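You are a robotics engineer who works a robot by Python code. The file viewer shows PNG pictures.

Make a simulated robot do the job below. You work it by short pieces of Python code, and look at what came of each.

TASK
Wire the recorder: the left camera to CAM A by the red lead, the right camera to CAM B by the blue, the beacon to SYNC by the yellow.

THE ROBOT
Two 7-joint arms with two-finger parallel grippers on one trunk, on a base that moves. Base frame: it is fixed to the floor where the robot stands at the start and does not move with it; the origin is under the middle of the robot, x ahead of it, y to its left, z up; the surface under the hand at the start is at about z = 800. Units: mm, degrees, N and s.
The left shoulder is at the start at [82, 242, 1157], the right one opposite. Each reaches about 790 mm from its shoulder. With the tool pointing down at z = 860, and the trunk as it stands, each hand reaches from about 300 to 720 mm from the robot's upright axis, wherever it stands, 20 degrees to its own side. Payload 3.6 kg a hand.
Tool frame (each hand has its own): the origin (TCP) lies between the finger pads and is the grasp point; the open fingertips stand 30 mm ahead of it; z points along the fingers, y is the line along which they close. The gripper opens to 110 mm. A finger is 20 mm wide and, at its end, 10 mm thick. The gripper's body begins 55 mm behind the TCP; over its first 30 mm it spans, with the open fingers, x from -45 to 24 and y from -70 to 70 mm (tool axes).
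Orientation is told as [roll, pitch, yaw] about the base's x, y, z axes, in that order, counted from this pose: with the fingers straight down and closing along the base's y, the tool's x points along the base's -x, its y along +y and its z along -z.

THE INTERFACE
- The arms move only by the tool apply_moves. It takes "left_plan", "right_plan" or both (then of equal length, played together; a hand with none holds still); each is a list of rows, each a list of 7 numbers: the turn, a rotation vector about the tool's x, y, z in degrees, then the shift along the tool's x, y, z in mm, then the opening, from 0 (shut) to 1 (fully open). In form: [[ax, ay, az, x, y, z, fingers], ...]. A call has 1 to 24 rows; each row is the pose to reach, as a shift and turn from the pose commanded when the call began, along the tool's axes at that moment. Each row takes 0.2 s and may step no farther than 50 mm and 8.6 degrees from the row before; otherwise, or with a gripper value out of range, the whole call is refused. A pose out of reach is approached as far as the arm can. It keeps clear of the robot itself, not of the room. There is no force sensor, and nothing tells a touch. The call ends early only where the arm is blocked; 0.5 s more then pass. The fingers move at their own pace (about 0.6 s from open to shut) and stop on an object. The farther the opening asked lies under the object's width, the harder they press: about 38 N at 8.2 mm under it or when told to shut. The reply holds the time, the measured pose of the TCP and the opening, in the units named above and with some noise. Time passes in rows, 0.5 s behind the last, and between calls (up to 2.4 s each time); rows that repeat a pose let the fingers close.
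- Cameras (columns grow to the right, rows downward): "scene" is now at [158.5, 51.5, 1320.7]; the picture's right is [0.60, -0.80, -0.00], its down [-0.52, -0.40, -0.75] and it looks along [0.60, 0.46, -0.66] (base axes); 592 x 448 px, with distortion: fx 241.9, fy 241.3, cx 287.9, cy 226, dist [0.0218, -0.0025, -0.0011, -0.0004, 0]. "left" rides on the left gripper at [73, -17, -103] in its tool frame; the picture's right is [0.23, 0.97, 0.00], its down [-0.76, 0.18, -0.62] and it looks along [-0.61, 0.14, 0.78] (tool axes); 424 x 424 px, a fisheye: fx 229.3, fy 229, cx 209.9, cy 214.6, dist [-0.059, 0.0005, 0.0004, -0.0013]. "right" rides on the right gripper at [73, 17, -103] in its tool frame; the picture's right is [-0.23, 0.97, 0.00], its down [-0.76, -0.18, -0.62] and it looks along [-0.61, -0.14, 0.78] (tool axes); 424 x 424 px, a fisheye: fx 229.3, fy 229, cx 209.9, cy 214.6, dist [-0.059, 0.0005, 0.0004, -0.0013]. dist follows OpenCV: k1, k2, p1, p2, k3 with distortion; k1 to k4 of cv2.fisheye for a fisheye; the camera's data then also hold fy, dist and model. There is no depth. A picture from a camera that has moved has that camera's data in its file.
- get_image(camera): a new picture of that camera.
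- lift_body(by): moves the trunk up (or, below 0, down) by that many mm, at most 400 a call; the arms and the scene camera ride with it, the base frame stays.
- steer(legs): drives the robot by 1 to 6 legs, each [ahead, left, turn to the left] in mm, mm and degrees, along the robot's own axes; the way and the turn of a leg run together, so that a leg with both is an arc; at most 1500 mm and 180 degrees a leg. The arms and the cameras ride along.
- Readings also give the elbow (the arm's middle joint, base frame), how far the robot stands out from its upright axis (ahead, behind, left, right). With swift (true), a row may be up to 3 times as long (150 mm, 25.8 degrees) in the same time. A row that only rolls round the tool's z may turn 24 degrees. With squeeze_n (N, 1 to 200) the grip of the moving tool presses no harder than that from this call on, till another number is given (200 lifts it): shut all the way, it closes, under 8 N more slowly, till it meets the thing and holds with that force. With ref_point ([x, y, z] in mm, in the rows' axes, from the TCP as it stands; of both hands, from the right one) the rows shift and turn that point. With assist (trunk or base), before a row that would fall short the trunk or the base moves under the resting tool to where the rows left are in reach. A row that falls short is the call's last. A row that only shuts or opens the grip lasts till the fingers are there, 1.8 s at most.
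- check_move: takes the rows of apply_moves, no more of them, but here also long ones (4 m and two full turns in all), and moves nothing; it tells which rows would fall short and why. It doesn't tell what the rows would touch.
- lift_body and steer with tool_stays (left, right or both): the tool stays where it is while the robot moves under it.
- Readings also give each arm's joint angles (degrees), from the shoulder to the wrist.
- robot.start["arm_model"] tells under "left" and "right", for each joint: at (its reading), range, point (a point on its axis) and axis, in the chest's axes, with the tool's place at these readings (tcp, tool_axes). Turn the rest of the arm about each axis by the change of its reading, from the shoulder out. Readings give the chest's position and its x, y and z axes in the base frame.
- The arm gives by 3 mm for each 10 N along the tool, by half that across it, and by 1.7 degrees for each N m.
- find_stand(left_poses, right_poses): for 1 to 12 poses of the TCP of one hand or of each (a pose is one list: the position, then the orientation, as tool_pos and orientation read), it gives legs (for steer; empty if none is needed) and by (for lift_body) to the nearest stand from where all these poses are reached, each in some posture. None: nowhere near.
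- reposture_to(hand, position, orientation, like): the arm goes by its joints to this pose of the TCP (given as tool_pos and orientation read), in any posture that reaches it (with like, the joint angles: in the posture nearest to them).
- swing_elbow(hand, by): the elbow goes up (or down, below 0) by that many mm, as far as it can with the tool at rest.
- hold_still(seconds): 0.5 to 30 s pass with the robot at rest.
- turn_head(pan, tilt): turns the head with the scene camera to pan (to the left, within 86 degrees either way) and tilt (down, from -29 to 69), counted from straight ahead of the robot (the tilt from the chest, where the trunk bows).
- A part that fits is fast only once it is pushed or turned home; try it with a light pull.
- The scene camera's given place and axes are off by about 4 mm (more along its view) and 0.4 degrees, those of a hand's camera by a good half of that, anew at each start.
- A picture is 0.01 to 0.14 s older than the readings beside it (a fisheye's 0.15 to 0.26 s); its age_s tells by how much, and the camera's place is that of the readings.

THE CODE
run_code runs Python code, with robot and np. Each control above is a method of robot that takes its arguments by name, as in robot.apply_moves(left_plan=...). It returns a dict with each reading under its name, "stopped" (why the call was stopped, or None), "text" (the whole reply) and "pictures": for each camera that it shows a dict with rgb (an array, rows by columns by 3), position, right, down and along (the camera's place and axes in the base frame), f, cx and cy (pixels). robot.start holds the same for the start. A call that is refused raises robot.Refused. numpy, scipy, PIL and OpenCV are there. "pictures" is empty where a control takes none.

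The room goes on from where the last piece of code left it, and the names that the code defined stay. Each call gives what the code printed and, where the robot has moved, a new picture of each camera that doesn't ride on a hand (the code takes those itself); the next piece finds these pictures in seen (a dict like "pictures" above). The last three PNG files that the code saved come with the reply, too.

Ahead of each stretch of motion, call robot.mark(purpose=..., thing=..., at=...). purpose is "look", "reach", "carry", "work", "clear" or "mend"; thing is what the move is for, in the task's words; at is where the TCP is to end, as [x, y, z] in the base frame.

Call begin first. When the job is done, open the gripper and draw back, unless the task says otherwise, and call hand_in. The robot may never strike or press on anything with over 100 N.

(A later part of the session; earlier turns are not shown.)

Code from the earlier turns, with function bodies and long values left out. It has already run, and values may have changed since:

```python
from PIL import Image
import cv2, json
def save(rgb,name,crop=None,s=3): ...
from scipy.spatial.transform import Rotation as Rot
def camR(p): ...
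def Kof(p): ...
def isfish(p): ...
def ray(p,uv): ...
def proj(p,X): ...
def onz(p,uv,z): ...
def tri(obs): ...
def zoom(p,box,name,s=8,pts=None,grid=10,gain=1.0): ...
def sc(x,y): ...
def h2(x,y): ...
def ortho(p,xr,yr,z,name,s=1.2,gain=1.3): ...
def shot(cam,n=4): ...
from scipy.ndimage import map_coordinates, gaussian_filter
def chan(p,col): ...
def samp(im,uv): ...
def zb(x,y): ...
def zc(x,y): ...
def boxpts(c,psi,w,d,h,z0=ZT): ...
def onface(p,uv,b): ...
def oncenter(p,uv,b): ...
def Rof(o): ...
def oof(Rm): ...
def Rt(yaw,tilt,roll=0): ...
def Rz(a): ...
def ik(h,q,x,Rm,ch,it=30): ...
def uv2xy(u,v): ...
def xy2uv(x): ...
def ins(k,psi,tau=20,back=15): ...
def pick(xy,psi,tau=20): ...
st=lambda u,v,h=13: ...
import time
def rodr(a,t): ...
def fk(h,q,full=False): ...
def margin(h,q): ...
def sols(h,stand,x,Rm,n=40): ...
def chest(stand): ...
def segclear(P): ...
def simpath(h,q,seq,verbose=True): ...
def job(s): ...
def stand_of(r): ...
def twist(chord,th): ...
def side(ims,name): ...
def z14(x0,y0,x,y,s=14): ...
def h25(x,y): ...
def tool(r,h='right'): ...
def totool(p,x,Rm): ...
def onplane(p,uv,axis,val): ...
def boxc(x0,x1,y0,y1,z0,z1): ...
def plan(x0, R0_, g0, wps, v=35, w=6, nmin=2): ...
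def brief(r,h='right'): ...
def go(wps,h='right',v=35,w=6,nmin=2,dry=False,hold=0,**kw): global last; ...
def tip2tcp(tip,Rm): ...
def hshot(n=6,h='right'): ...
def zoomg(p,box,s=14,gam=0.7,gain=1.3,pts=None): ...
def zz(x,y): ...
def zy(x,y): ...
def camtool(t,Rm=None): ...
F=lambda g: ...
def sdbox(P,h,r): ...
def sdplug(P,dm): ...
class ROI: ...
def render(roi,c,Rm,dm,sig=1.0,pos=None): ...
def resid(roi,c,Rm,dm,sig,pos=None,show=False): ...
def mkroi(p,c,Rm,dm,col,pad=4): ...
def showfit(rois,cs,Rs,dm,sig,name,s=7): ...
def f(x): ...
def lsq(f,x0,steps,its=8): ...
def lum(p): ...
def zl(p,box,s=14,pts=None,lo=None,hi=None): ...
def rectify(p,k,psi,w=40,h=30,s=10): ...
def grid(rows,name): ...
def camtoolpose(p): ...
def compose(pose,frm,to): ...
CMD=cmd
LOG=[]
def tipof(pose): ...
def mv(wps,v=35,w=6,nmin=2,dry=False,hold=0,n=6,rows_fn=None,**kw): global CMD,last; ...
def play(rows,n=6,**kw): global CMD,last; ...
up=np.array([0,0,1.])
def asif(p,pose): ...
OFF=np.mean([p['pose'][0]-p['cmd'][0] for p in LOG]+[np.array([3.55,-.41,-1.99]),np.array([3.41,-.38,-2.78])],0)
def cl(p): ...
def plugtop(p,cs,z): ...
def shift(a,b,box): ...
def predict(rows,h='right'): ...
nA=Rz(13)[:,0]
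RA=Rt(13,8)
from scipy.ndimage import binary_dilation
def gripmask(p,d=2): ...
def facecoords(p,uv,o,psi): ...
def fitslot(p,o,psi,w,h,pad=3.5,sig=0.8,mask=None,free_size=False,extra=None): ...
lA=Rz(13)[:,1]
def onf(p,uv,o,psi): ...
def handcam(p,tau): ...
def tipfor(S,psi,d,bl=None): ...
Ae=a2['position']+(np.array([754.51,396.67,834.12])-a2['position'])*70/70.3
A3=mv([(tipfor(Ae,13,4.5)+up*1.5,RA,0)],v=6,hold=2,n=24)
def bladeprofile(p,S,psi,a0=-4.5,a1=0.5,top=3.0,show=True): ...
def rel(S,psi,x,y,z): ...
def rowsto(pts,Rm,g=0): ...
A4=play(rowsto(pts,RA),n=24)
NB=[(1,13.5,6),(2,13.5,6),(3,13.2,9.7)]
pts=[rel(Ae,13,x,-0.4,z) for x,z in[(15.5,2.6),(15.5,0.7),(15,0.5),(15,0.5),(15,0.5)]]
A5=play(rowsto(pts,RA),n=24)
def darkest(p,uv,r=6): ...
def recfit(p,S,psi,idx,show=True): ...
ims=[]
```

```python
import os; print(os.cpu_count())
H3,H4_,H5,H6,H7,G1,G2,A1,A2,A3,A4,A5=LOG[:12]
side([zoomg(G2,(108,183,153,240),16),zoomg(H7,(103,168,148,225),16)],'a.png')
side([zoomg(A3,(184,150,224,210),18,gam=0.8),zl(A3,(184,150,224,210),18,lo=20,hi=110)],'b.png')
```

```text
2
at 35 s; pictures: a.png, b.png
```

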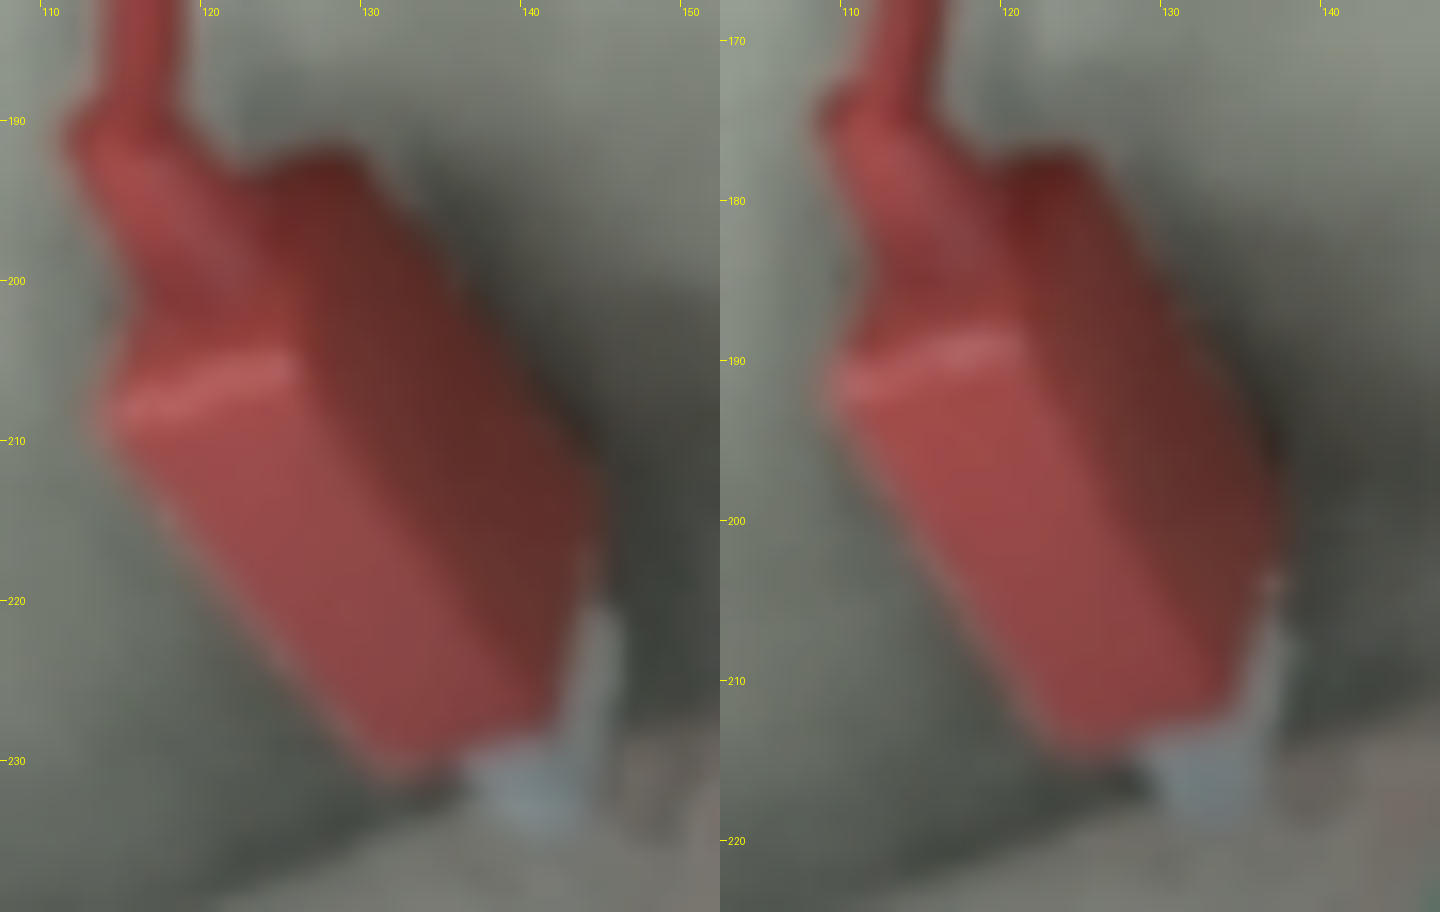

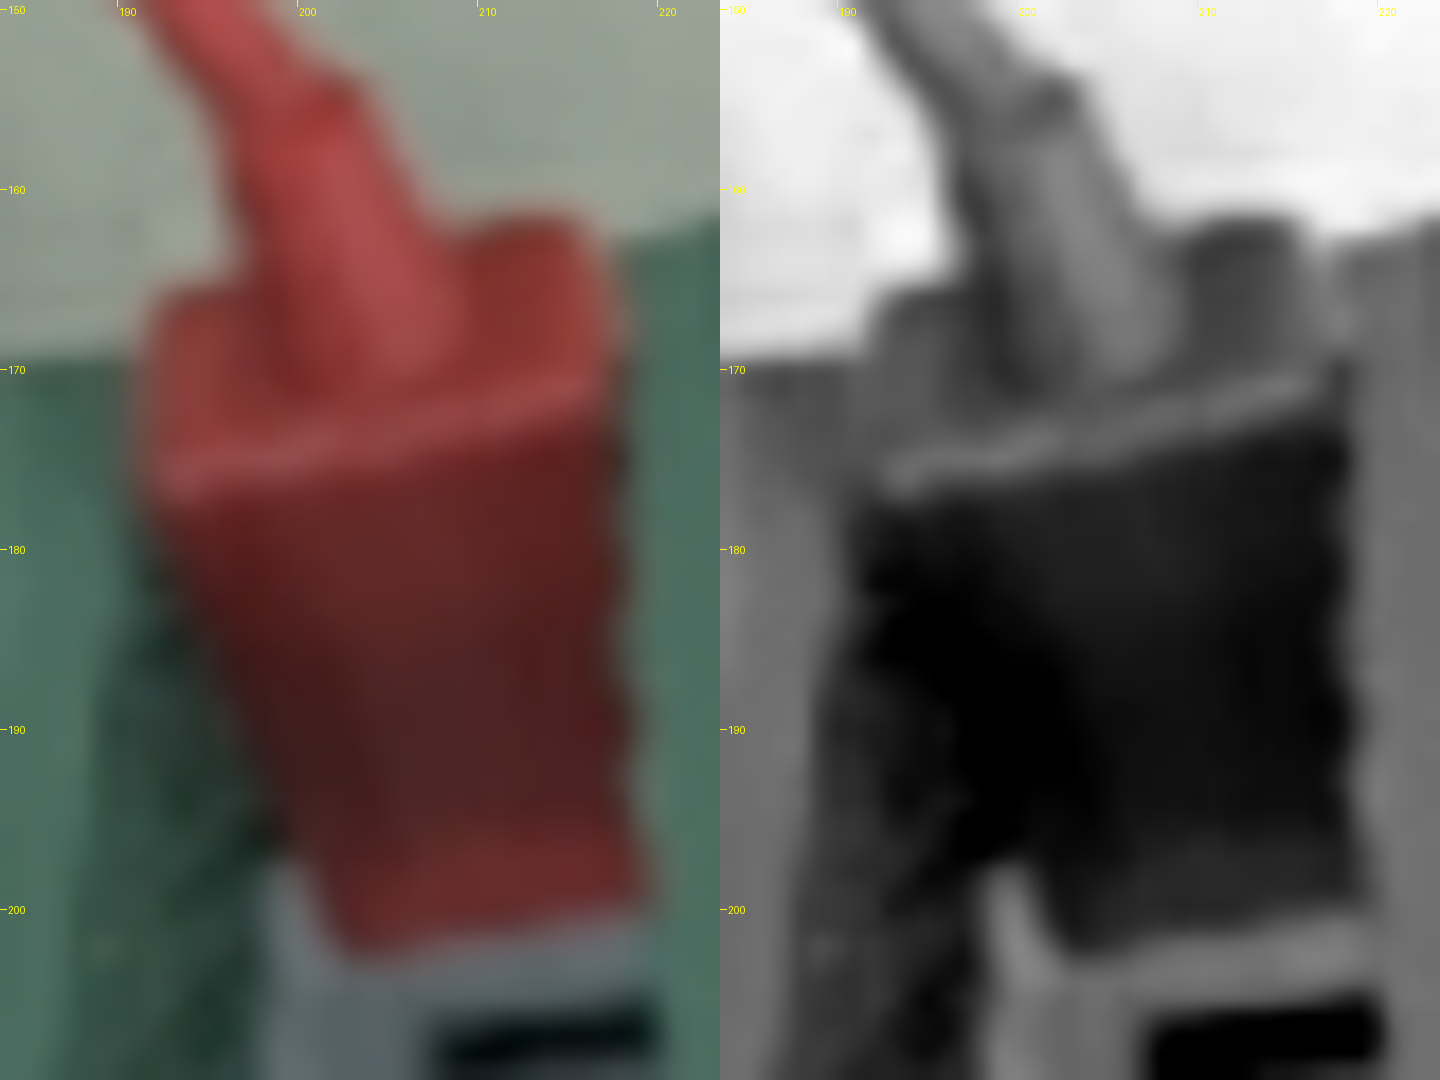

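```python
def ycc(rgb):
    rgb=rgb.astype(float); Y=rgb@np.array([.299,.587,.114]); return np.stack([Y,(rgb[...,0]-Y)*.713,(rgb[...,2]-Y)*.564],-1)
def sd3(P,dm):
    # dm: L,W,T,r,rb,lb,bl,bw,bt ; x along, y width, z thickness
    d1=sdbox(P,np.array(dm[:3])/2,dm[3])
    a=np.hypot(P[...,1],P[...,2])-dm[4]; b=np.abs(P[...,0]+dm[0]/2+dm[5]/2-1)-(dm[5]/2+1)
    d2=np.hypot(np.maximum(a,0),np.maximum(b,0))+np.minimum(np.maximum(a,b),0)
    d3=sdbox(P-np.array([dm[0]/2+dm[6]/2-1,0,0]),np.array([dm[6]/2+1,dm[7]/2,dm[8]/2]),0.5)
    return d1,d2,d3
def raybox(o,D,h):
    inv=1/np.where(np.abs(D)<1e-9,1e-9,D); t1=(-h-o)*inv;t2=(h-o)*inv
    return np.minimum(t1,t2).max(1),np.maximum(t1,t2).min(1)
class V:
    def __init__(s,p,c,Rm,dm,pad=4,ss=3,excl=None,greenmask=True):
        s.p=p; C=boxc(-dm[0]/2-dm[5],dm[0]/2+dm[6],-dm[1]/2,dm[1]/2,-dm[2]/2,dm[2]/2); uv=proj(p,c+C@Rm.T)
        lo=np.floor(uv.min(0)-pad-3).astype(int); hi=np.ceil(uv.max(0)+pad+3).astype(int); s.lo=lo;s.hi=hi;s.ss=ss
        us=(np.arange((hi[0]-lo[0])*ss)+.5)/ss-.5+lo[0]; vs=(np.arange((hi[1]-lo[1])*ss)+.5)/ss-.5+lo[1]
        U,Vv=np.meshgrid(us,vs); s.sh=U.shape; s.D=ray(p,np.c_[U.ravel(),Vv.ravel()])
        s.im=ycc(p['rgb'][lo[1]:hi[1],lo[0]:hi[0]]); s.excl=excl; s.pad=pad; s.greenmask=greenmask; s.prep(c,Rm,dm)
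    def down(s,a,sig):
        a=cv2.GaussianBlur(a.reshape(*s.sh,-1).astype(np.float32),(0,0),sig*s.ss*0.93,borderType=cv2.BORDER_REPLICATE)
        return cv2.resize(a,(s.sh[1]//s.ss,s.sh[0]//s.ss),interpolation=cv2.INTER_AREA).reshape(-1,a.shape[-1] if a.ndim==3 else 1)
    def basis(s,c,Rm,dm):
        o=Rm.T@(s.p['position']-c); D=s.D@Rm; N=len(D); pix=np.linalg.norm(o)/s.p['f']/s.ss
        ts=[];covs=[]
        parts=[(np.zeros(3),np.array(dm[:3])/2),(np.array([-dm[0]/2-dm[5]/2+1,0,0]),np.array([dm[5]/2+1,dm[4],dm[4]])),(np.array([dm[0]/2+dm[6]/2-1,0,0]),np.array([dm[6]/2+1,dm[7]/2,dm[8]/2]))]
        for k,(cc,h) in enumerate(parts):
            t0,t1=raybox(o-cc,D,h+pix*1.2); ix=np.where(t1>t0)[0]; a=t0[ix];b=t1[ix];Dd=D[ix]
            if k==1:
                def sd(t):
                    P=o+Dd*t[:,None]-cc; aa=np.hypot(P[:,1],P[:,2])-h[1]; bb=np.abs(P[:,0])-h[0]; return np.hypot(np.maximum(aa,0),np.maximum(bb,0))+np.minimum(np.maximum(aa,bb),0)
            else:
                rr=dm[3] if k==0 else 0.5
                def sd(t): return sdbox(o+Dd*t[:,None]-cc,h,rr)
            lo_,hi_=a.copy(),b.copy()
            for i in range(9):
                m=(lo_+hi_)/2; g=sd(m+0.02)<sd(m); lo_=np.where(g,m,lo_); hi_=np.where(g,hi_,m)
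            tm=(lo_+hi_)/2; dmin=sd(tm); t=a.copy()
            for i in range(7): t=np.minimum(t+np.maximum(sd(t),0)*1.15,tm)
            T=np.full(N,1e4);T[ix]=t;Cv=np.zeros(N);Cv[ix]=np.clip(0.5-dmin/pix/1.3,0,1); ts.append(T);covs.append(Cv)
        fr1=np.clip(0.5+(ts[0]-ts[1])/0.8,0,1); fr2=np.clip(0.5+(ts[0]-ts[2])/0.8,0,1)
        wb=covs[1]*(1-covs[0]+covs[0]*fr1); wm=covs[2]*(1-covs[0]+covs[0]*fr2); w0=np.clip(covs[0]*(1-covs[1]*fr1)*(1-covs[2]*fr2),0,1)
        P=o+D*np.minimum(ts[0],1e3)[:,None]; q=np.maximum(np.abs(P)-(np.array(dm[:3])/2-dm[3]-0.05),0); n=q/(np.linalg.norm(q,axis=1)[:,None]+1e-6); n2=n*n
        x=np.clip(P[:,0]/dm[0],-1,1);y=np.clip(P[:,1]/dm[1],-1,1);z=np.clip(P[:,2]/dm[2],-1,1)
        Pb=o+D*np.minimum(ts[1],1e3)[:,None]; Pm=o+D*np.minimum(ts[2],1e3)[:,None]; my=np.clip((np.abs(Pm[:,1])-dm[7]/2+0.5)/0.5,0,1)
        B=[n2[:,0],n2[:,0]*y,n2[:,0]*z,n2[:,1],n2[:,1]*x,n2[:,1]*x*x,n2[:,1]*z,n2[:,2],n2[:,2]*x,n2[:,2]*x*x,n2[:,2]*y,n[:,0]*n[:,1],n[:,0]*n[:,2],n[:,1]*n[:,2]]
        B=[b*w0 for b in B]+[wb,wb*np.clip(Pb[:,1]/4,-1,1),wb*np.clip(Pb[:,2]/4,-1,1),wb*np.clip(Pb[:,0]/20,-2,2),wm*my,wm*(1-my),np.clip(1-w0-wb-wm,0,1)]
        return np.stack(B,1)
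    def prep(s,c,Rm,dm):
        B=s.basis(c,Rm,dm); cov=(1-s.down(B[:,-1:],0.3)).reshape(s.im.shape[:2])>0.3
        rgb=s.p['rgb'][s.lo[1]:s.hi[1],s.lo[0]:s.hi[0]].astype(float)
        gm=((rgb[...,1]-rgb[...,0])/(rgb[...,1]+1)>0.2)&(rgb[...,1]>rgb[...,2]-2)
        s.bg=np.zeros_like(s.im)
        for ch,dl_ in((0,2),(1,4),(2,4)):
            m=binary_dilation(cov,iterations=dl_); k=(~m).astype(float); out=s.im[...,ch].copy()
            for sg in(8,4,2,1.2):
                den=gaussian_filter(k,sg); est=gaussian_filter(s.im[...,ch]*k,sg)/np.maximum(den,1e-9); sel=m&(den>0.02 if sg<8 else True); out[sel]=est[sel]
            s.bg[...,ch]=out
        w=binary_dilation(cov,iterations=s.pad-1)
        U,Vv=np.meshgrid(np.arange(s.lo[0],s.hi[0]),np.arange(s.lo[1],s.hi[1]))
        e0=proj(s.p,c+Rm@np.array([-dm[0]/2-dm[5]*0.85,0,0])); w&=np.hypot(U-e0[0],Vv-e0[1]+3)>8.5*150/np.linalg.norm(s.p['position']-c)
        if s.greenmask: w&=~binary_dilation(gm,iterations=2)
        if s.excl is not None: w&=~s.excl(U,Vv)
        s.w=w.ravel()
    def res(s,c,Rm,dm,show=False):
        B=s.basis(c,Rm,dm); out=[];mods=[]
        for chs,sig in(((0,),0.72),((1,2),1.45)):
            Bd=s.down(B,sig).astype(float); A=Bd[s.w,:-1]; reg=np.eye(A.shape[1])*0.004; H=np.linalg.inv(A.T@A+reg)
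            for ch in chs:
                bgp=Bd[:,-1]*s.bg[...,ch].ravel(); y=s.im[...,ch].ravel()-bgp; k=H@(A.T@y[s.w]); out.append(A@k-y[s.w]); mods.append((Bd[:,:-1]@k+bgp).reshape(s.im.shape[:2]))
        if show: return np.stack(mods,-1)
        e=np.concatenate(out); return e/np.sqrt(1+np.abs(e)/4)
    def pic(s,c,Rm,dm,z=7):
        m=s.res(c,Rm,dm,True); W_=s.w.reshape(m.shape[:2])[...,None]
        def torgb(a): R_=a[...,0]+a[...,1]/.713;B_=a[...,0]+a[...,2]/.564; return np.stack([R_,(a[...,0]-.299*R_-.114*B_)/.587,B_],-1)
        a=np.concatenate([torgb(s.im)*1.7,torgb(m)*1.7*W_,(torgb(m)-torgb(s.im))*6*W_+128],0)
        return Image.fromarray(np.clip(a,0,255).astype(np.uint8)).resize((a.shape[1]*z,a.shape[0]*z),Image.BICUBIC)
def Rplug(yaw,pitch=0,roll=0): return Rot.from_euler('xyz',[roll,pitch,yaw],degrees=True).as_matrix()   # pitch>0 nose down
DM=[27,16,11,1.0,3.3,10,8.5,12,4.5]
views=[cl(G2),cl(H7),cl(H4_)]
cs=[np.array([977.5,41.5,805.5]) for v in views]
def fit1(v,c,ang,dm,free=(0,1,2),its=5,prior=None):
    def f(x):
        a=list(ang)
        for j,i in enumerate(free): a[i]=x[3+j]
        return v.res(x[:3],Rplug(*a),dm)
    x,rms,sd=lsq(f,[*c,*[ang[i] for i in free]],[.15]*3+[.5]*len(free),its); a=list(ang)
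    for j,i in enumerate(free): a[i]=x[3+j]
    return x[:3],a,rms,sd
t=time.time(); VV=[]
for i,p in enumerate(views):
    v=V(p,cs[i],Rplug(3,0,90),DM)
    for _ in range(2):
        cs[i],a,rms,sd=fit1(v,cs[i],[3,0,90],DM,free=(0,),its=4); v.prep(cs[i],Rplug(*a),DM)
    print(cs[i],a,rms,time.time()-t); VV.append(v)
side([v.pic(c,Rplug(*a),DM,5) for v,c in zip(VV,cs)],'a.png')
```

```text
[976.59  40.63 804.04] [np.float64(2.375961654938831), 0, 90] 0.9638679599278218 10.942598342895508
[977.61  38.47 803.41] [np.float64(2.404007057613626), 0, 90] 0.9243627492004683 22.848930835723877
[976.81  42.73 805.02] [np.float64(2.4426794899253865), 0, 90] 0.9049806747975803 34.748382329940796
at 35 s; pictures: a.png
```

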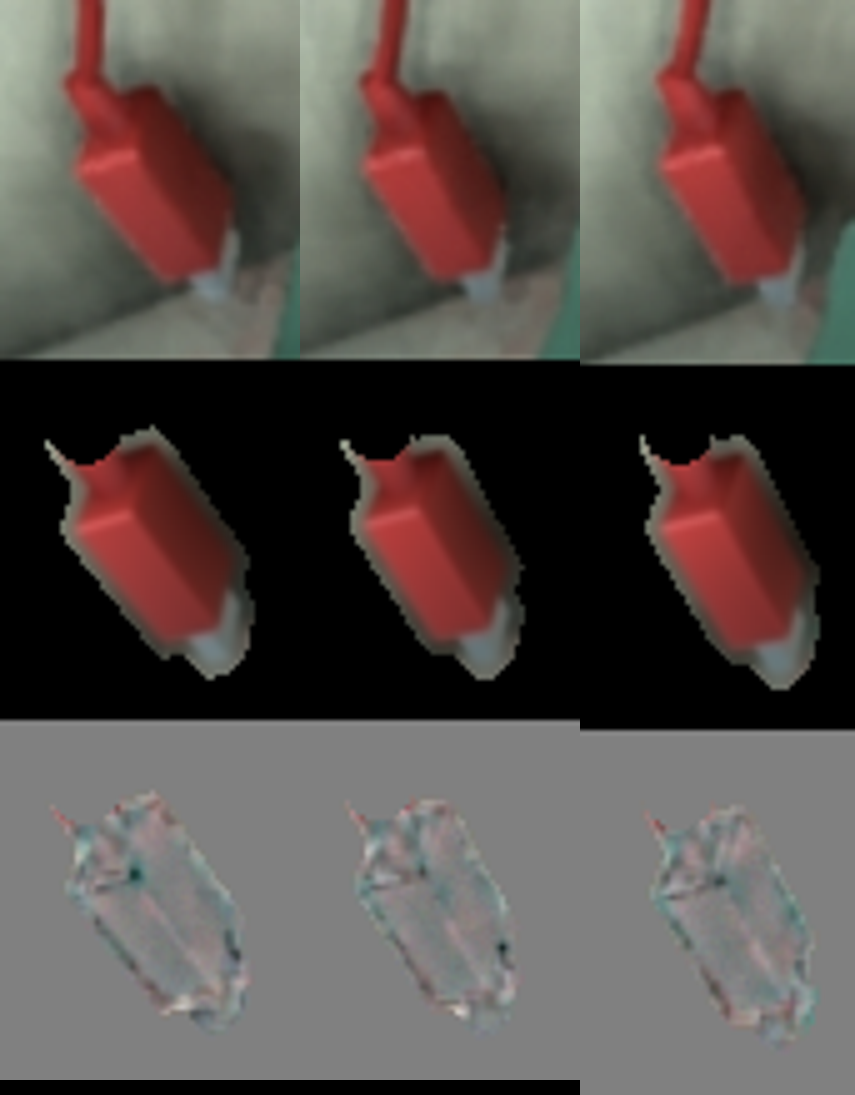

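```python
def lsq1(f,x0,steps,its=5):
    x=np.array(x0,float); e=f(x); lam=1e-4
    for it in range(its):
        J=np.stack([(f(x+np.eye(len(x))[i]*steps[i]*(-1)**it)-e)/(steps[i]*(-1)**it) for i in range(len(x))],1); H=J.T@J; ok=False
        for k in range(5):
            dx=-np.linalg.solve(H+lam*np.diag(np.diag(H))+1e-9*np.eye(len(x)),J.T@e); e2=f(x+dx)
            if e2@e2<e@e: x=x+dx;e=e2;lam/=5;ok=True;break
            lam*=10
    return x,np.sqrt(np.mean(e**2)),np.sqrt(np.diag(np.linalg.pinv(H))*np.mean(e**2))
t=time.time()
for v,c in list(zip(VV,cs))[:3]:
    def f(x): return v.res(x[:3],Rplug(2.4,0,90),[x[3],16,x[4],x[5],x[6],10,x[7],x[8],x[9]])
    x,rms,sd=lsq1(f,[*c,27,11,1,3.3,8.5,12,4.5],[.06]*10,7); print(x,round(rms,3),time.time()-t)
```

```text
[975.24  41.78 805.63  26.82  11.55   1.47   3.14   7.75  12.75   4.57] 0.933 12.888713836669922
[976.46  39.42 804.93  26.88  11.44   1.37   3.17   7.6   11.82   4.64] 0.874 25.022330045700073
[975.7   43.62 806.54  26.82  11.48   1.4    3.22   7.7   12.1    4.36] 0.861 38.13983082771301
at 35 s; pictures: none, as the robot has not moved
```

```python
DM=[26.85,16,11.5,1.4,3.2,10,7.7,12,4.5]
def fit6(p,c,ang,dm,free=(0,1,2),rounds=2,its=5,**kw):
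    c=np.array(c,float); ang=list(ang); v=V(p,c,Rplug(*ang),dm,**kw)
    for _ in range(rounds):
        def f(x):
            a=list(ang)
            for j,i in enumerate(free): a[i]=x[3+j]
            return v.res(x[:3],Rplug(*a),dm)
        x,rms,sd=lsq1(f,[*c,*[ang[i] for i in free]],[.06]*3+[.25]*len(free),its); c=x[:3]
        for j,i in enumerate(free): ang[i]=x[3+j]
        v.prep(c,Rplug(*ang),dm)
    print('centre',c,'yaw,pitch(nose down),roll',np.round(ang,1),'rms',round(rms,2)); return c,ang,v
ims=[]
for p,c,a in[(cl(H3),[974,80.5,806],[3,0,90]),(cl(H7),[968.5,105,803.5],[-4,5,0]),(cl(G1),[968.5,107,803.5],[-3,5,0])]:
    c,a,v=fit6(p,c,a,DM); ims.append(v.pic(c,Rplug(*a),DM,5))
hc=handcam(A3,8)
for pit in(0,12):
    c,a,v=fit6(hc,[2.5,-0.5,3],[0,pit,0],DM,free=(1,),excl=lambda U,Vv:(Vv>203.3)|((Vv>170)&(U>215.5))); ims.append(v.pic(c,Rplug(*a),DM,5))
    print('blade tip',c+Rplug(*a)@[DM[0]/2+DM[6],0,0])
side(ims,'a.png')
```

```text
centre [972.81  81.55 806.35] yaw,pitch(nose down),roll [ 3.5  0.2 90.2] rms 0.87
centre [967.24 105.27 804.13] yaw,pitch(nose down),roll [-3.9  6.4  4.3] rms 0.99
centre [964.71 108.25 807.37] yaw,pitch(nose down),roll [-3.1  7.4  3.4] rms 1.19
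centre [ 1.14 -0.53  3.4 ] yaw,pitch(nose down),roll [0.  5.2 0. ] rms 1.15
blade tip [22.17 -0.53  1.48]
centre [-1.12  0.1   6.48] yaw,pitch(nose down),roll [ 0.  10.2  0. ] rms 1.2
blade tip [19.67  0.1   2.75]
at 35 s; pictures: a.png
```

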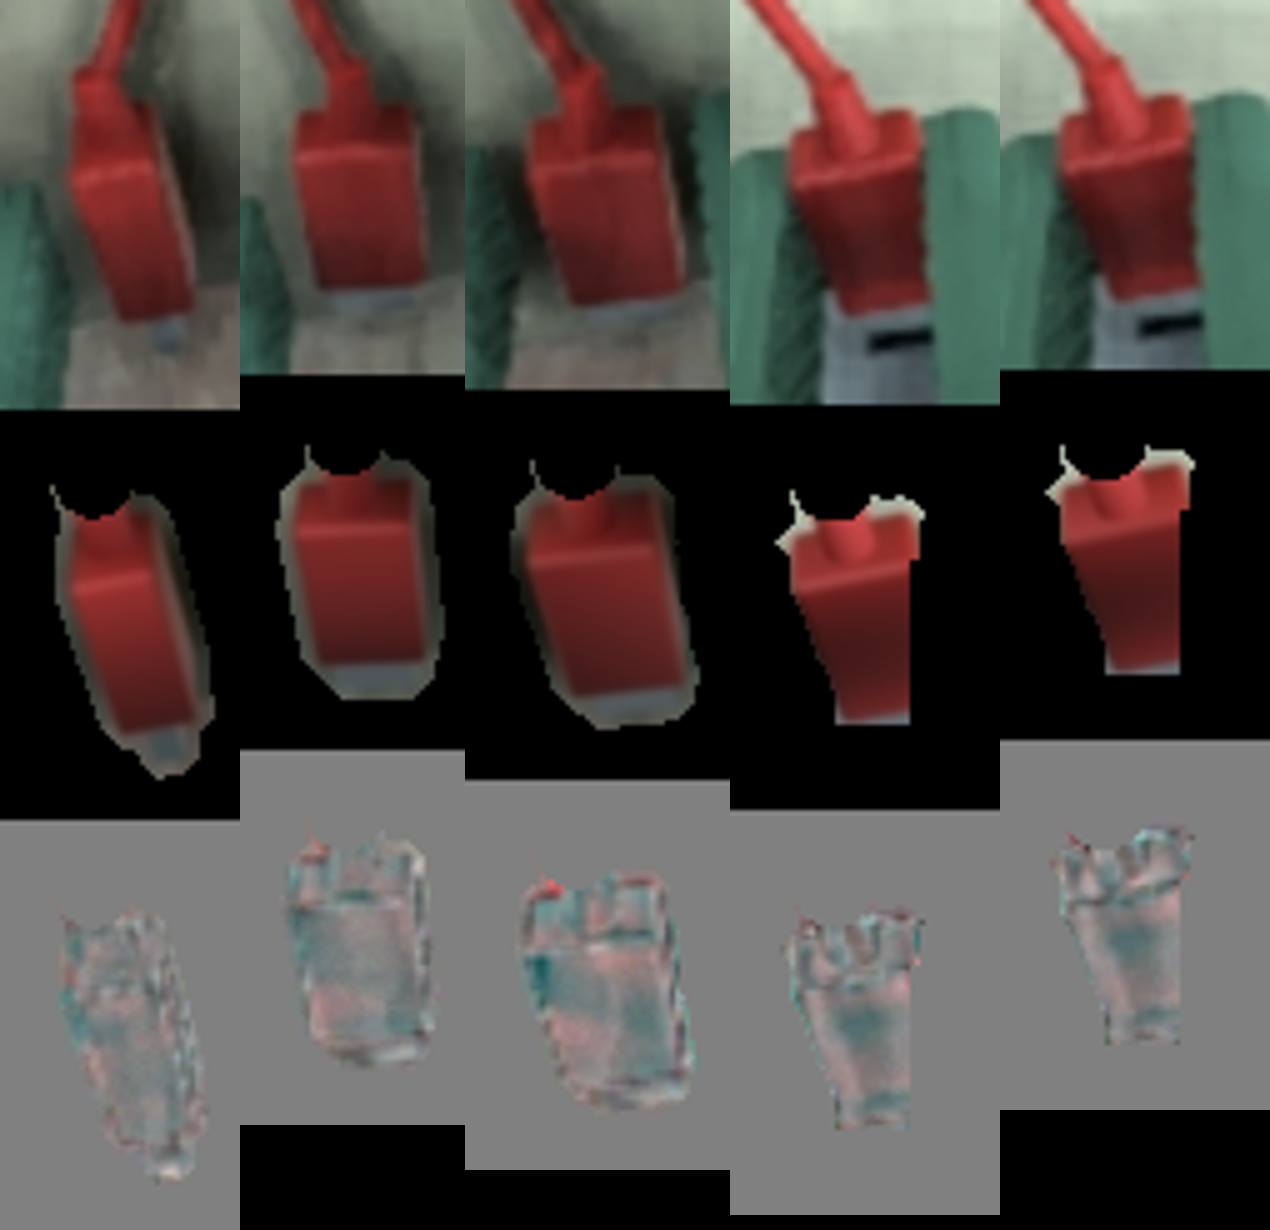

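```python
robot.mark(purpose="work",thing="red plug into CAM A (square it up and press home)",at=[733,393,861])
def rowsfor(poses,g=0):
    return [[*map(float,Rot.from_matrix(CMD[1].T@Rm).as_rotvec(degrees=True)),*map(float,CMD[1].T@(tip2tcp(p,Rm)-OFF-CMD[0])),g] for p,Rm in poses]
def Ry(a): return Rot.from_euler('y',a,degrees=True).as_matrix()
def held(S,psi,pt,dt,push,tau0=8,dy=0,dz=0):
    """pt: point in the level hand frame (at tilt tau0) that is to lie at the socket mouth; dt: extra tilt; push: mm further in"""
    return S-Rz(psi)@(Ry(-dt)@np.array(pt,float)-np.array([push,dy,dz])),Rt(psi,tau0+dt)
pt=[19.3,-0.6,0.2]
seq=[(0,2.2),(1.5,1),(4,0.8),(6,1),(6,2.8),(6,4.6),(6,6.2),(6,6.2),(6,6.2)]
A6=play(rowsfor([held(Ae,13,pt,a,b) for a,b in seq]),n=24)
X,q=recfit(A6,Ae,13,NB)
print('plug shift in hand',shift(A3,A6,(190,158,219,182)))
C=[X+lA*a+up*b for a in(-6.75,0,6.75) for b in(-3,3)]
side([zoomg(A6,(185,155,235,220),13,gam=1,gain=1.8,pts=proj(q,np.array(C))),zl(A6,(185,155,235,220),13)],'b.png')
```

```text
t 37.2 stop None tip [733.79 391.84 830.89] ori [ -0.15 -12.85  13.14] gap 15.9 | cam-cmd [-3.68 -3.17 -3.6 ] [-0.15  1.15  0.14] read-cmd [-6.35 -3.47 -0.44]
   q [61.0, 48.6, -84.9, 109.7, 75.6, -92.5, 114.9] elb [696.6, 101.6, 1121.6]
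1 lat 3.75 z 5.44 px [128.46 216.53] [0.82] 3.3
2 lat 7.1 z 5.4 px [ 70.06 228.89] [0.73] 3.3
3 lat 10.51 z 5.35 px [ 33.6  237.09] [0.68] 4.2
socket by neighbours, rel. to estimate (n,l,z): [ 5.85 -0.56  0.08] spacing 66.62225192895862
plug shift in hand (array([ 0.01, -0.13], dtype=float32), 0.9832216134417097)
at 37 s; pictures: scene, b.png
```

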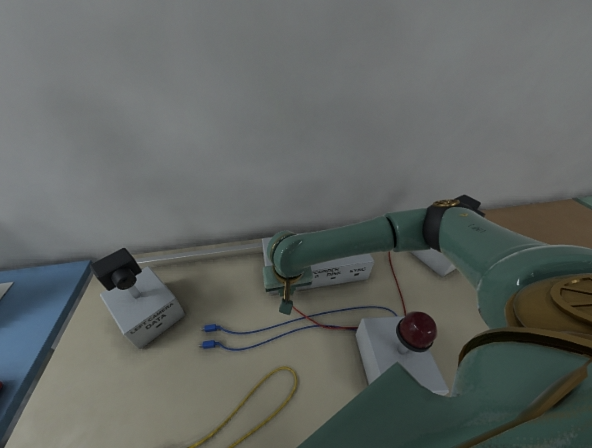

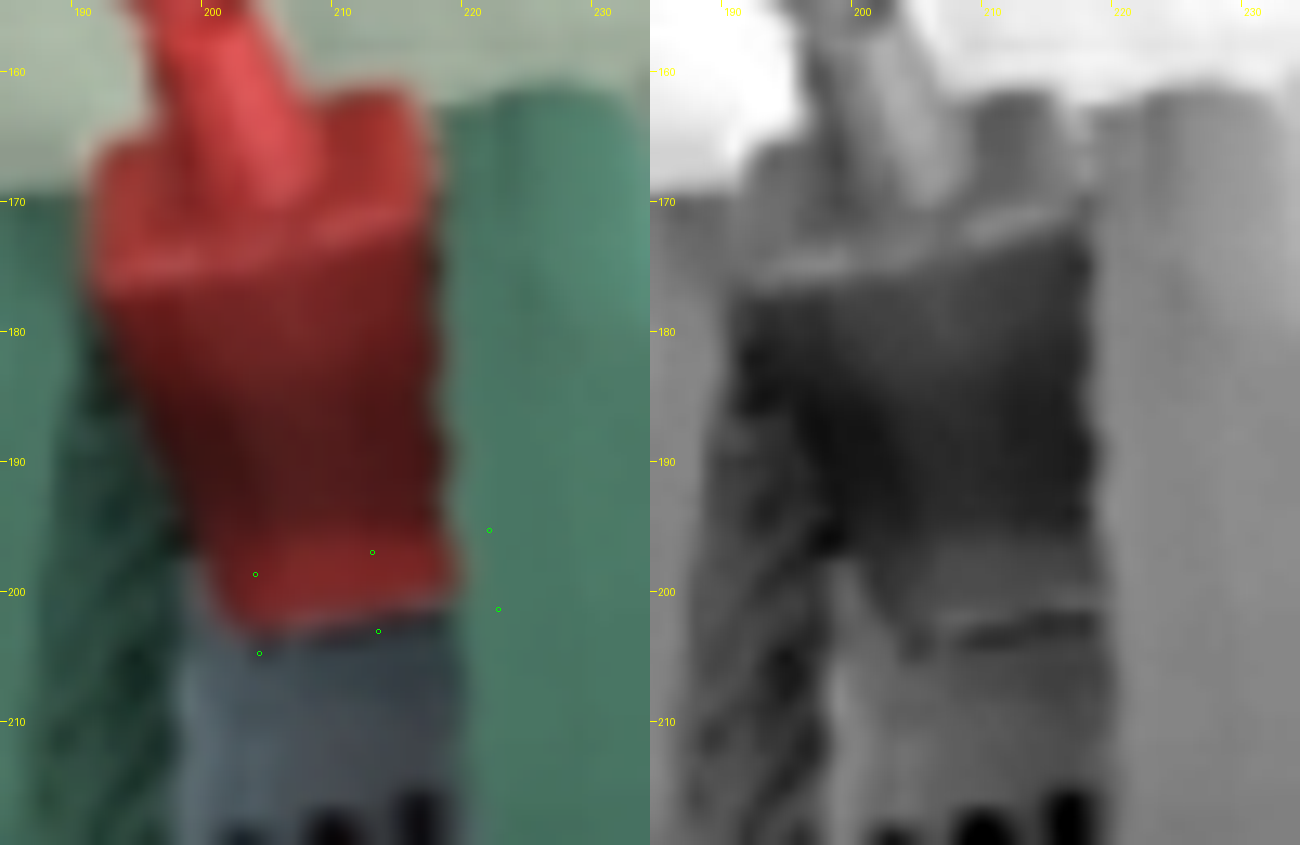

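```python
robot.mark(purpose="work",thing="red plug in CAM A (light pull to check)",at=[727,391,861])
seq=[(6,3.5),(6,1),(6,-0.9),(6,-0.9),(6,-0.9)]
A7=play(rowsfor([held(Ae,13,pt,a,b) for a,b in seq]),n=24)
X,q=recfit(A7,Ae,13,NB)
print('plug shift in hand',shift(A3,A7,(190,158,219,182)))
C=[X+lA*a+up*b for a in(-6.75,0,6.75) for b in(-3,3)]
grid([[zl(A6,(196,192,224,216),20,lo=15,hi=95),zl(A7,(196,192,224,216),20,lo=15,hi=95,pts=proj(q,np.array(C)))],[zl(A6,(114,205,142,229),20,lo=10,hi=50),zl(A2,(203,203,231,227),20,lo=5,hi=40)]],'b.png')
```

```text
t 38.3 stop None tip [734.82 392.94 831.5 ] ori [ -0.14 -13.63  12.99] gap 15.9 | cam-cmd [ 3.88 -0.56 -3.09] [-0.14  0.37 -0.01] read-cmd [ 0.26 -1.98 -0.74]
   q [60.7, 48.8, -85.1, 110.5, 74.5, -92.8, 116.0] elb [695.6, 101.2, 1120.0]
1 lat -1.33 z -0.44 px [128.5  216.66] [0.83] 2.4
2 lat -2.0 z -0.51 px [ 70.16 229.09] [0.74] 2.4
3 lat -2.78 z -0.61 px [ 33.7  237.35] [0.66] 2.6
socket by neighbours, rel. to estimate (n,l,z): [-1.27 -0.38  0.79] spacing 70.72704211628881
plug shift in hand (array([ 0.02, -0.09], dtype=float32), 0.9828973723021271)
at 38 s; pictures: scene, b.png
```

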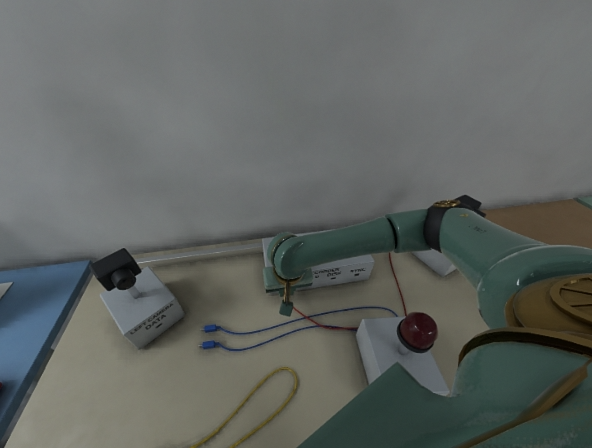

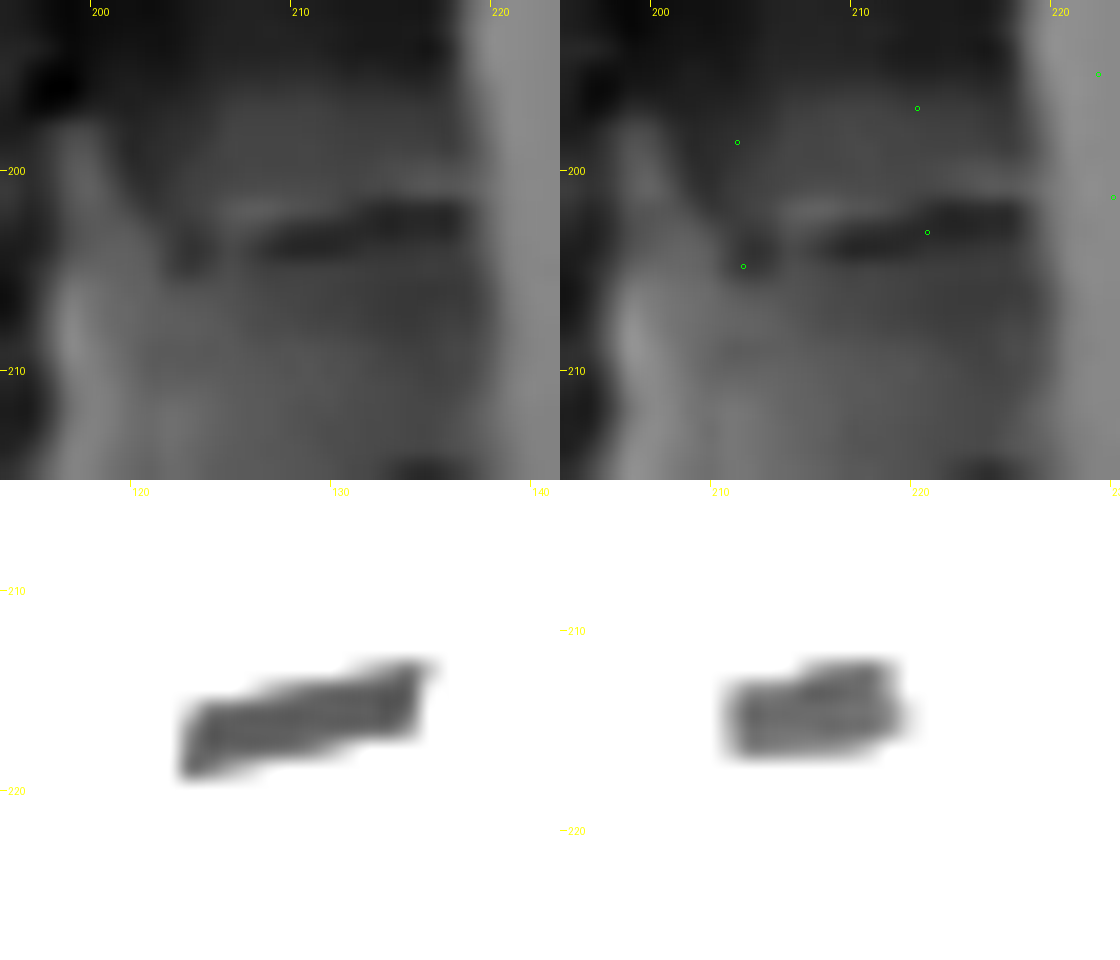

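```python
seq=[(6,-1.9),(6,-1.9),(6,-1.9)]
A8=play(rowsfor([held(Ae,13,pt,a,b,dz=-0.5,dy=0.3) for a,b in seq]),n=24)
X,q=recfit(A8,Ae,13,NB)
print('plug shift in hand',shift(A3,A8,(190,158,219,182)))
side([zl(A7,(196,192,224,216),20,lo=15,hi=95),zl(A8,(196,192,224,216),20,lo=15,hi=95)],'b.png')
```

```text
t 39.0 stop None tip [735.07 391.88 832.13] ori [ -0.14 -13.76  13.02] gap 15.9 | cam-cmd [ 5.1  -1.71 -1.97] [-0.14  0.24  0.02] read-cmd [ 1.31 -2.04 -0.34]
   q [60.6, 48.7, -85.1, 110.7, 74.2, -92.9, 116.2] elb [695.8, 101.6, 1120.3]
1 lat -1.65 z -1.67 px [128.51 216.66] [0.84] 2.7
2 lat -2.74 z -1.73 px [ 70.19 229.07] [0.74] 2.5
3 lat -3.89 z -1.82 px [ 33.74 237.31] [0.66] 2.6
socket by neighbours, rel. to estimate (n,l,z): [-1.96 -0.21  0.16] spacing 71.11980448309474
plug shift in hand (array([ 0.02, -0.12], dtype=float32), 0.9863507942652264)
at 39 s; pictures: scene, b.png
```

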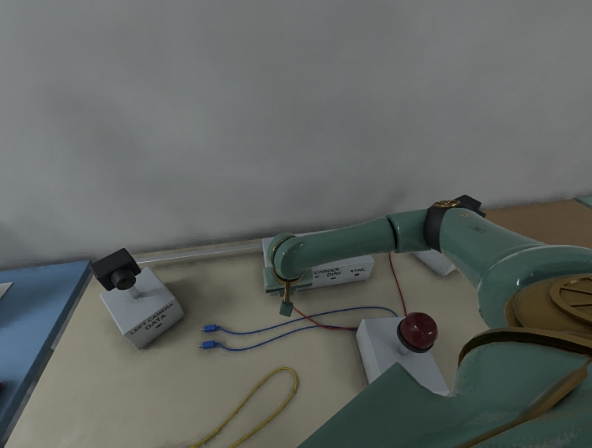

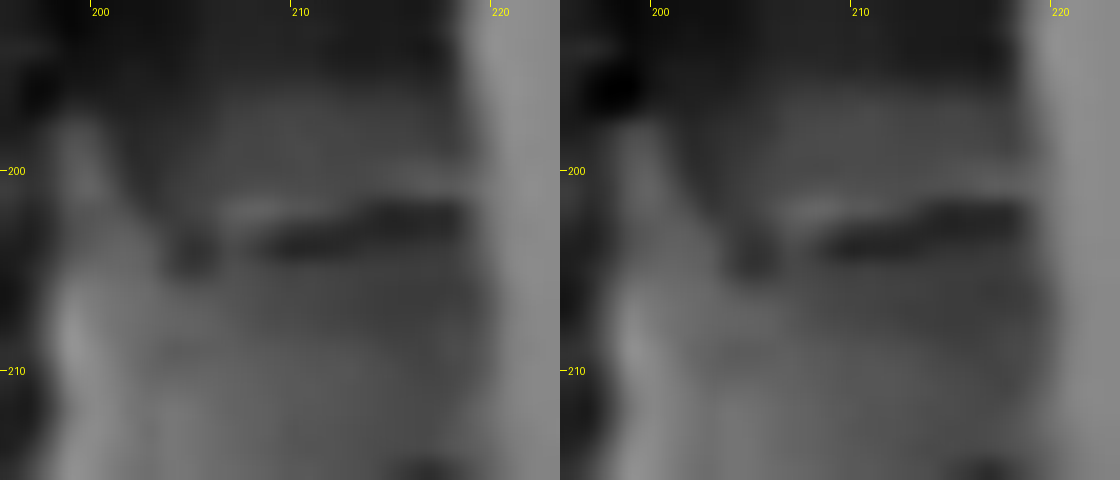

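```python
robot.mark(purpose="clear",thing="red plug in CAM A",at=[722,388,905])
p0,RA2=held(Ae,13,pt,6,0.2,dz=-0.6,dy=0.4)
rows=rowsfor([(p0,RA2)],0)+rowsfor([(p0,RA2)]*2,0.27)+rowsfor([(p0+up*8-nA*1,RA2),(p0+up*24-nA*3,RA2),(p0+up*40-nA*5,RA2),(p0+up*46-nA*6,RA2)],0.27)
A9=play(rows,n=12)
save(A9['rgb'],'a.png',s=2); zoomg(A9,(165,90,245,170),12,gam=0.9).save('b.png')
```

```text
t 41.0 stop None tip [727.82 392.27 877.29] ori [ -0.01 -13.82  13.02] gap 29.7 | cam-cmd [ 1.66 -0.6  -2.72] [-0.01  0.18  0.02] read-cmd [ 0.23 -0.86  0.46]
   q [65.3, 50.8, -83.8, 117.0, 81.8, -99.8, 120.5] elb [703.4, 93.1, 1142.0]
at 41 s; pictures: scene, a.png, b.png
```

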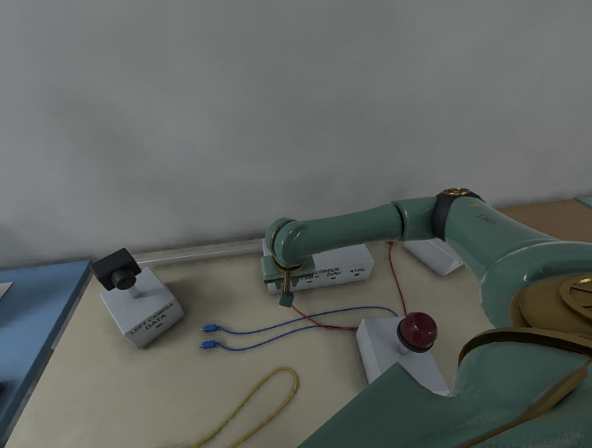

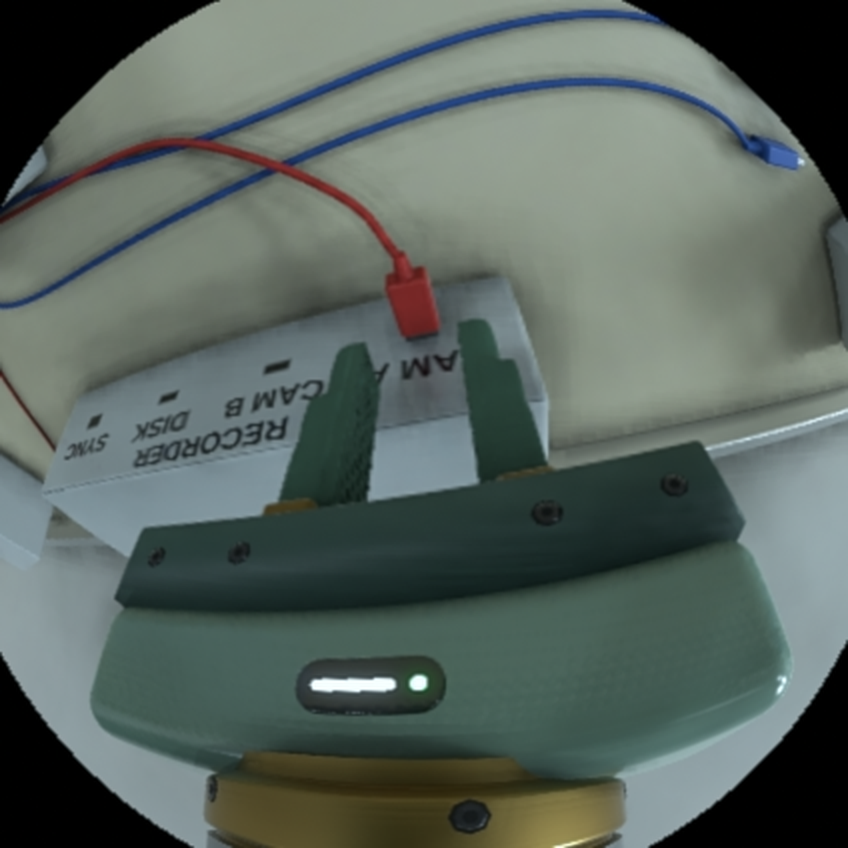

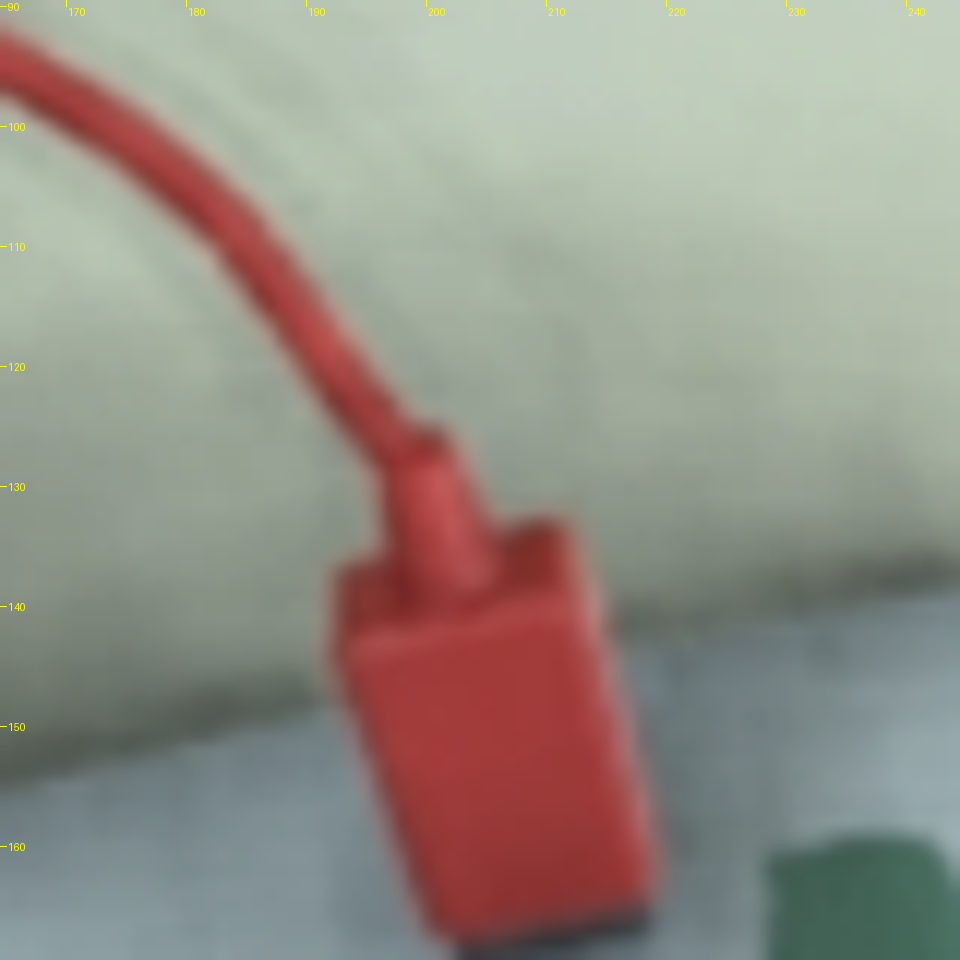

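```python
DM=[v*1.012 for v in[26.85,16,11.5,1.4,3.2,10,7.7]]+[12,4.5]
def recfit(p,S,psi,idx,show=True,r=6):
    q=cl(p); M=gripmask(p,1); l=Rz(psi)[:,1]; out=[]
    for i,w,h in idx:
        o=onf(q,darkest(p,proj(q,S-l*70*i),r),S,psi)
        for _ in range(2): o,x,rms,k=fitslot(q,o,psi,w,h,mask=M)
        c=o; out.append([i,(c-S)@l,c[2]-S[2]])
        if show: print(i,'lat',round((c-S)@l+70*i,2),'z',round(c[2]-S[2],2),'px',proj(q,c),x,round(rms,1))
    out=np.array(out); ka=np.polyfit(out[:,0],out[:,1],1); kz=np.polyfit(out[:,0],out[:,2],1)
    Xp=S+l*ka[1]+up*kz[1]; X=q['position']+(Xp-q['position'])*70/-ka[0]
    print('socket by neighbours, rel. to estimate (n,l,z):',Rz(psi).T@(X-S),'spacing',-ka[0]); return X,q
X,q=recfit(A9,Ae,13,NB,r=3)
c,a,v=fit6(q,X-nA*17.5,[13,0,0],DM,excl=lambda U,Vv:Vv>168.3-(U-203)*0.2)
print('centre rel. socket',Rz(13).T@(c-X))
C=[X+lA*a_+up*b for a_ in(-6.75,0,6.75) for b in(-3,3)]
side([v.pic(c,Rplug(*a),DM,5),zoomg(A9,(185,145,235,195),14,pts=proj(q,np.array(C)))],'a.png')
zoomg(seen['scene'],(360,220,430,300),10).save('b.png')
```

```text
1 lat -1.82 z 0.84 px [137.93 183.07] [0.82] 2.5
2 lat -2.36 z 0.58 px [ 83.78 198.27] [0.72] 2.7
3 lat -3.2 z 0.36 px [ 46.81 210.3 ] [0.68] 2.6
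socket by neighbours, rel. to estimate (n,l,z): [-1.25 -0.89  2.58] spacing 70.68772497267221
centre [734.62 391.72 838.87] yaw,pitch(nose down),roll [13.  -1.5  2.6] rms 1.08
centre rel. socket [-18.72   0.47   1.66]
at 41 s; pictures: a.png, b.png
```

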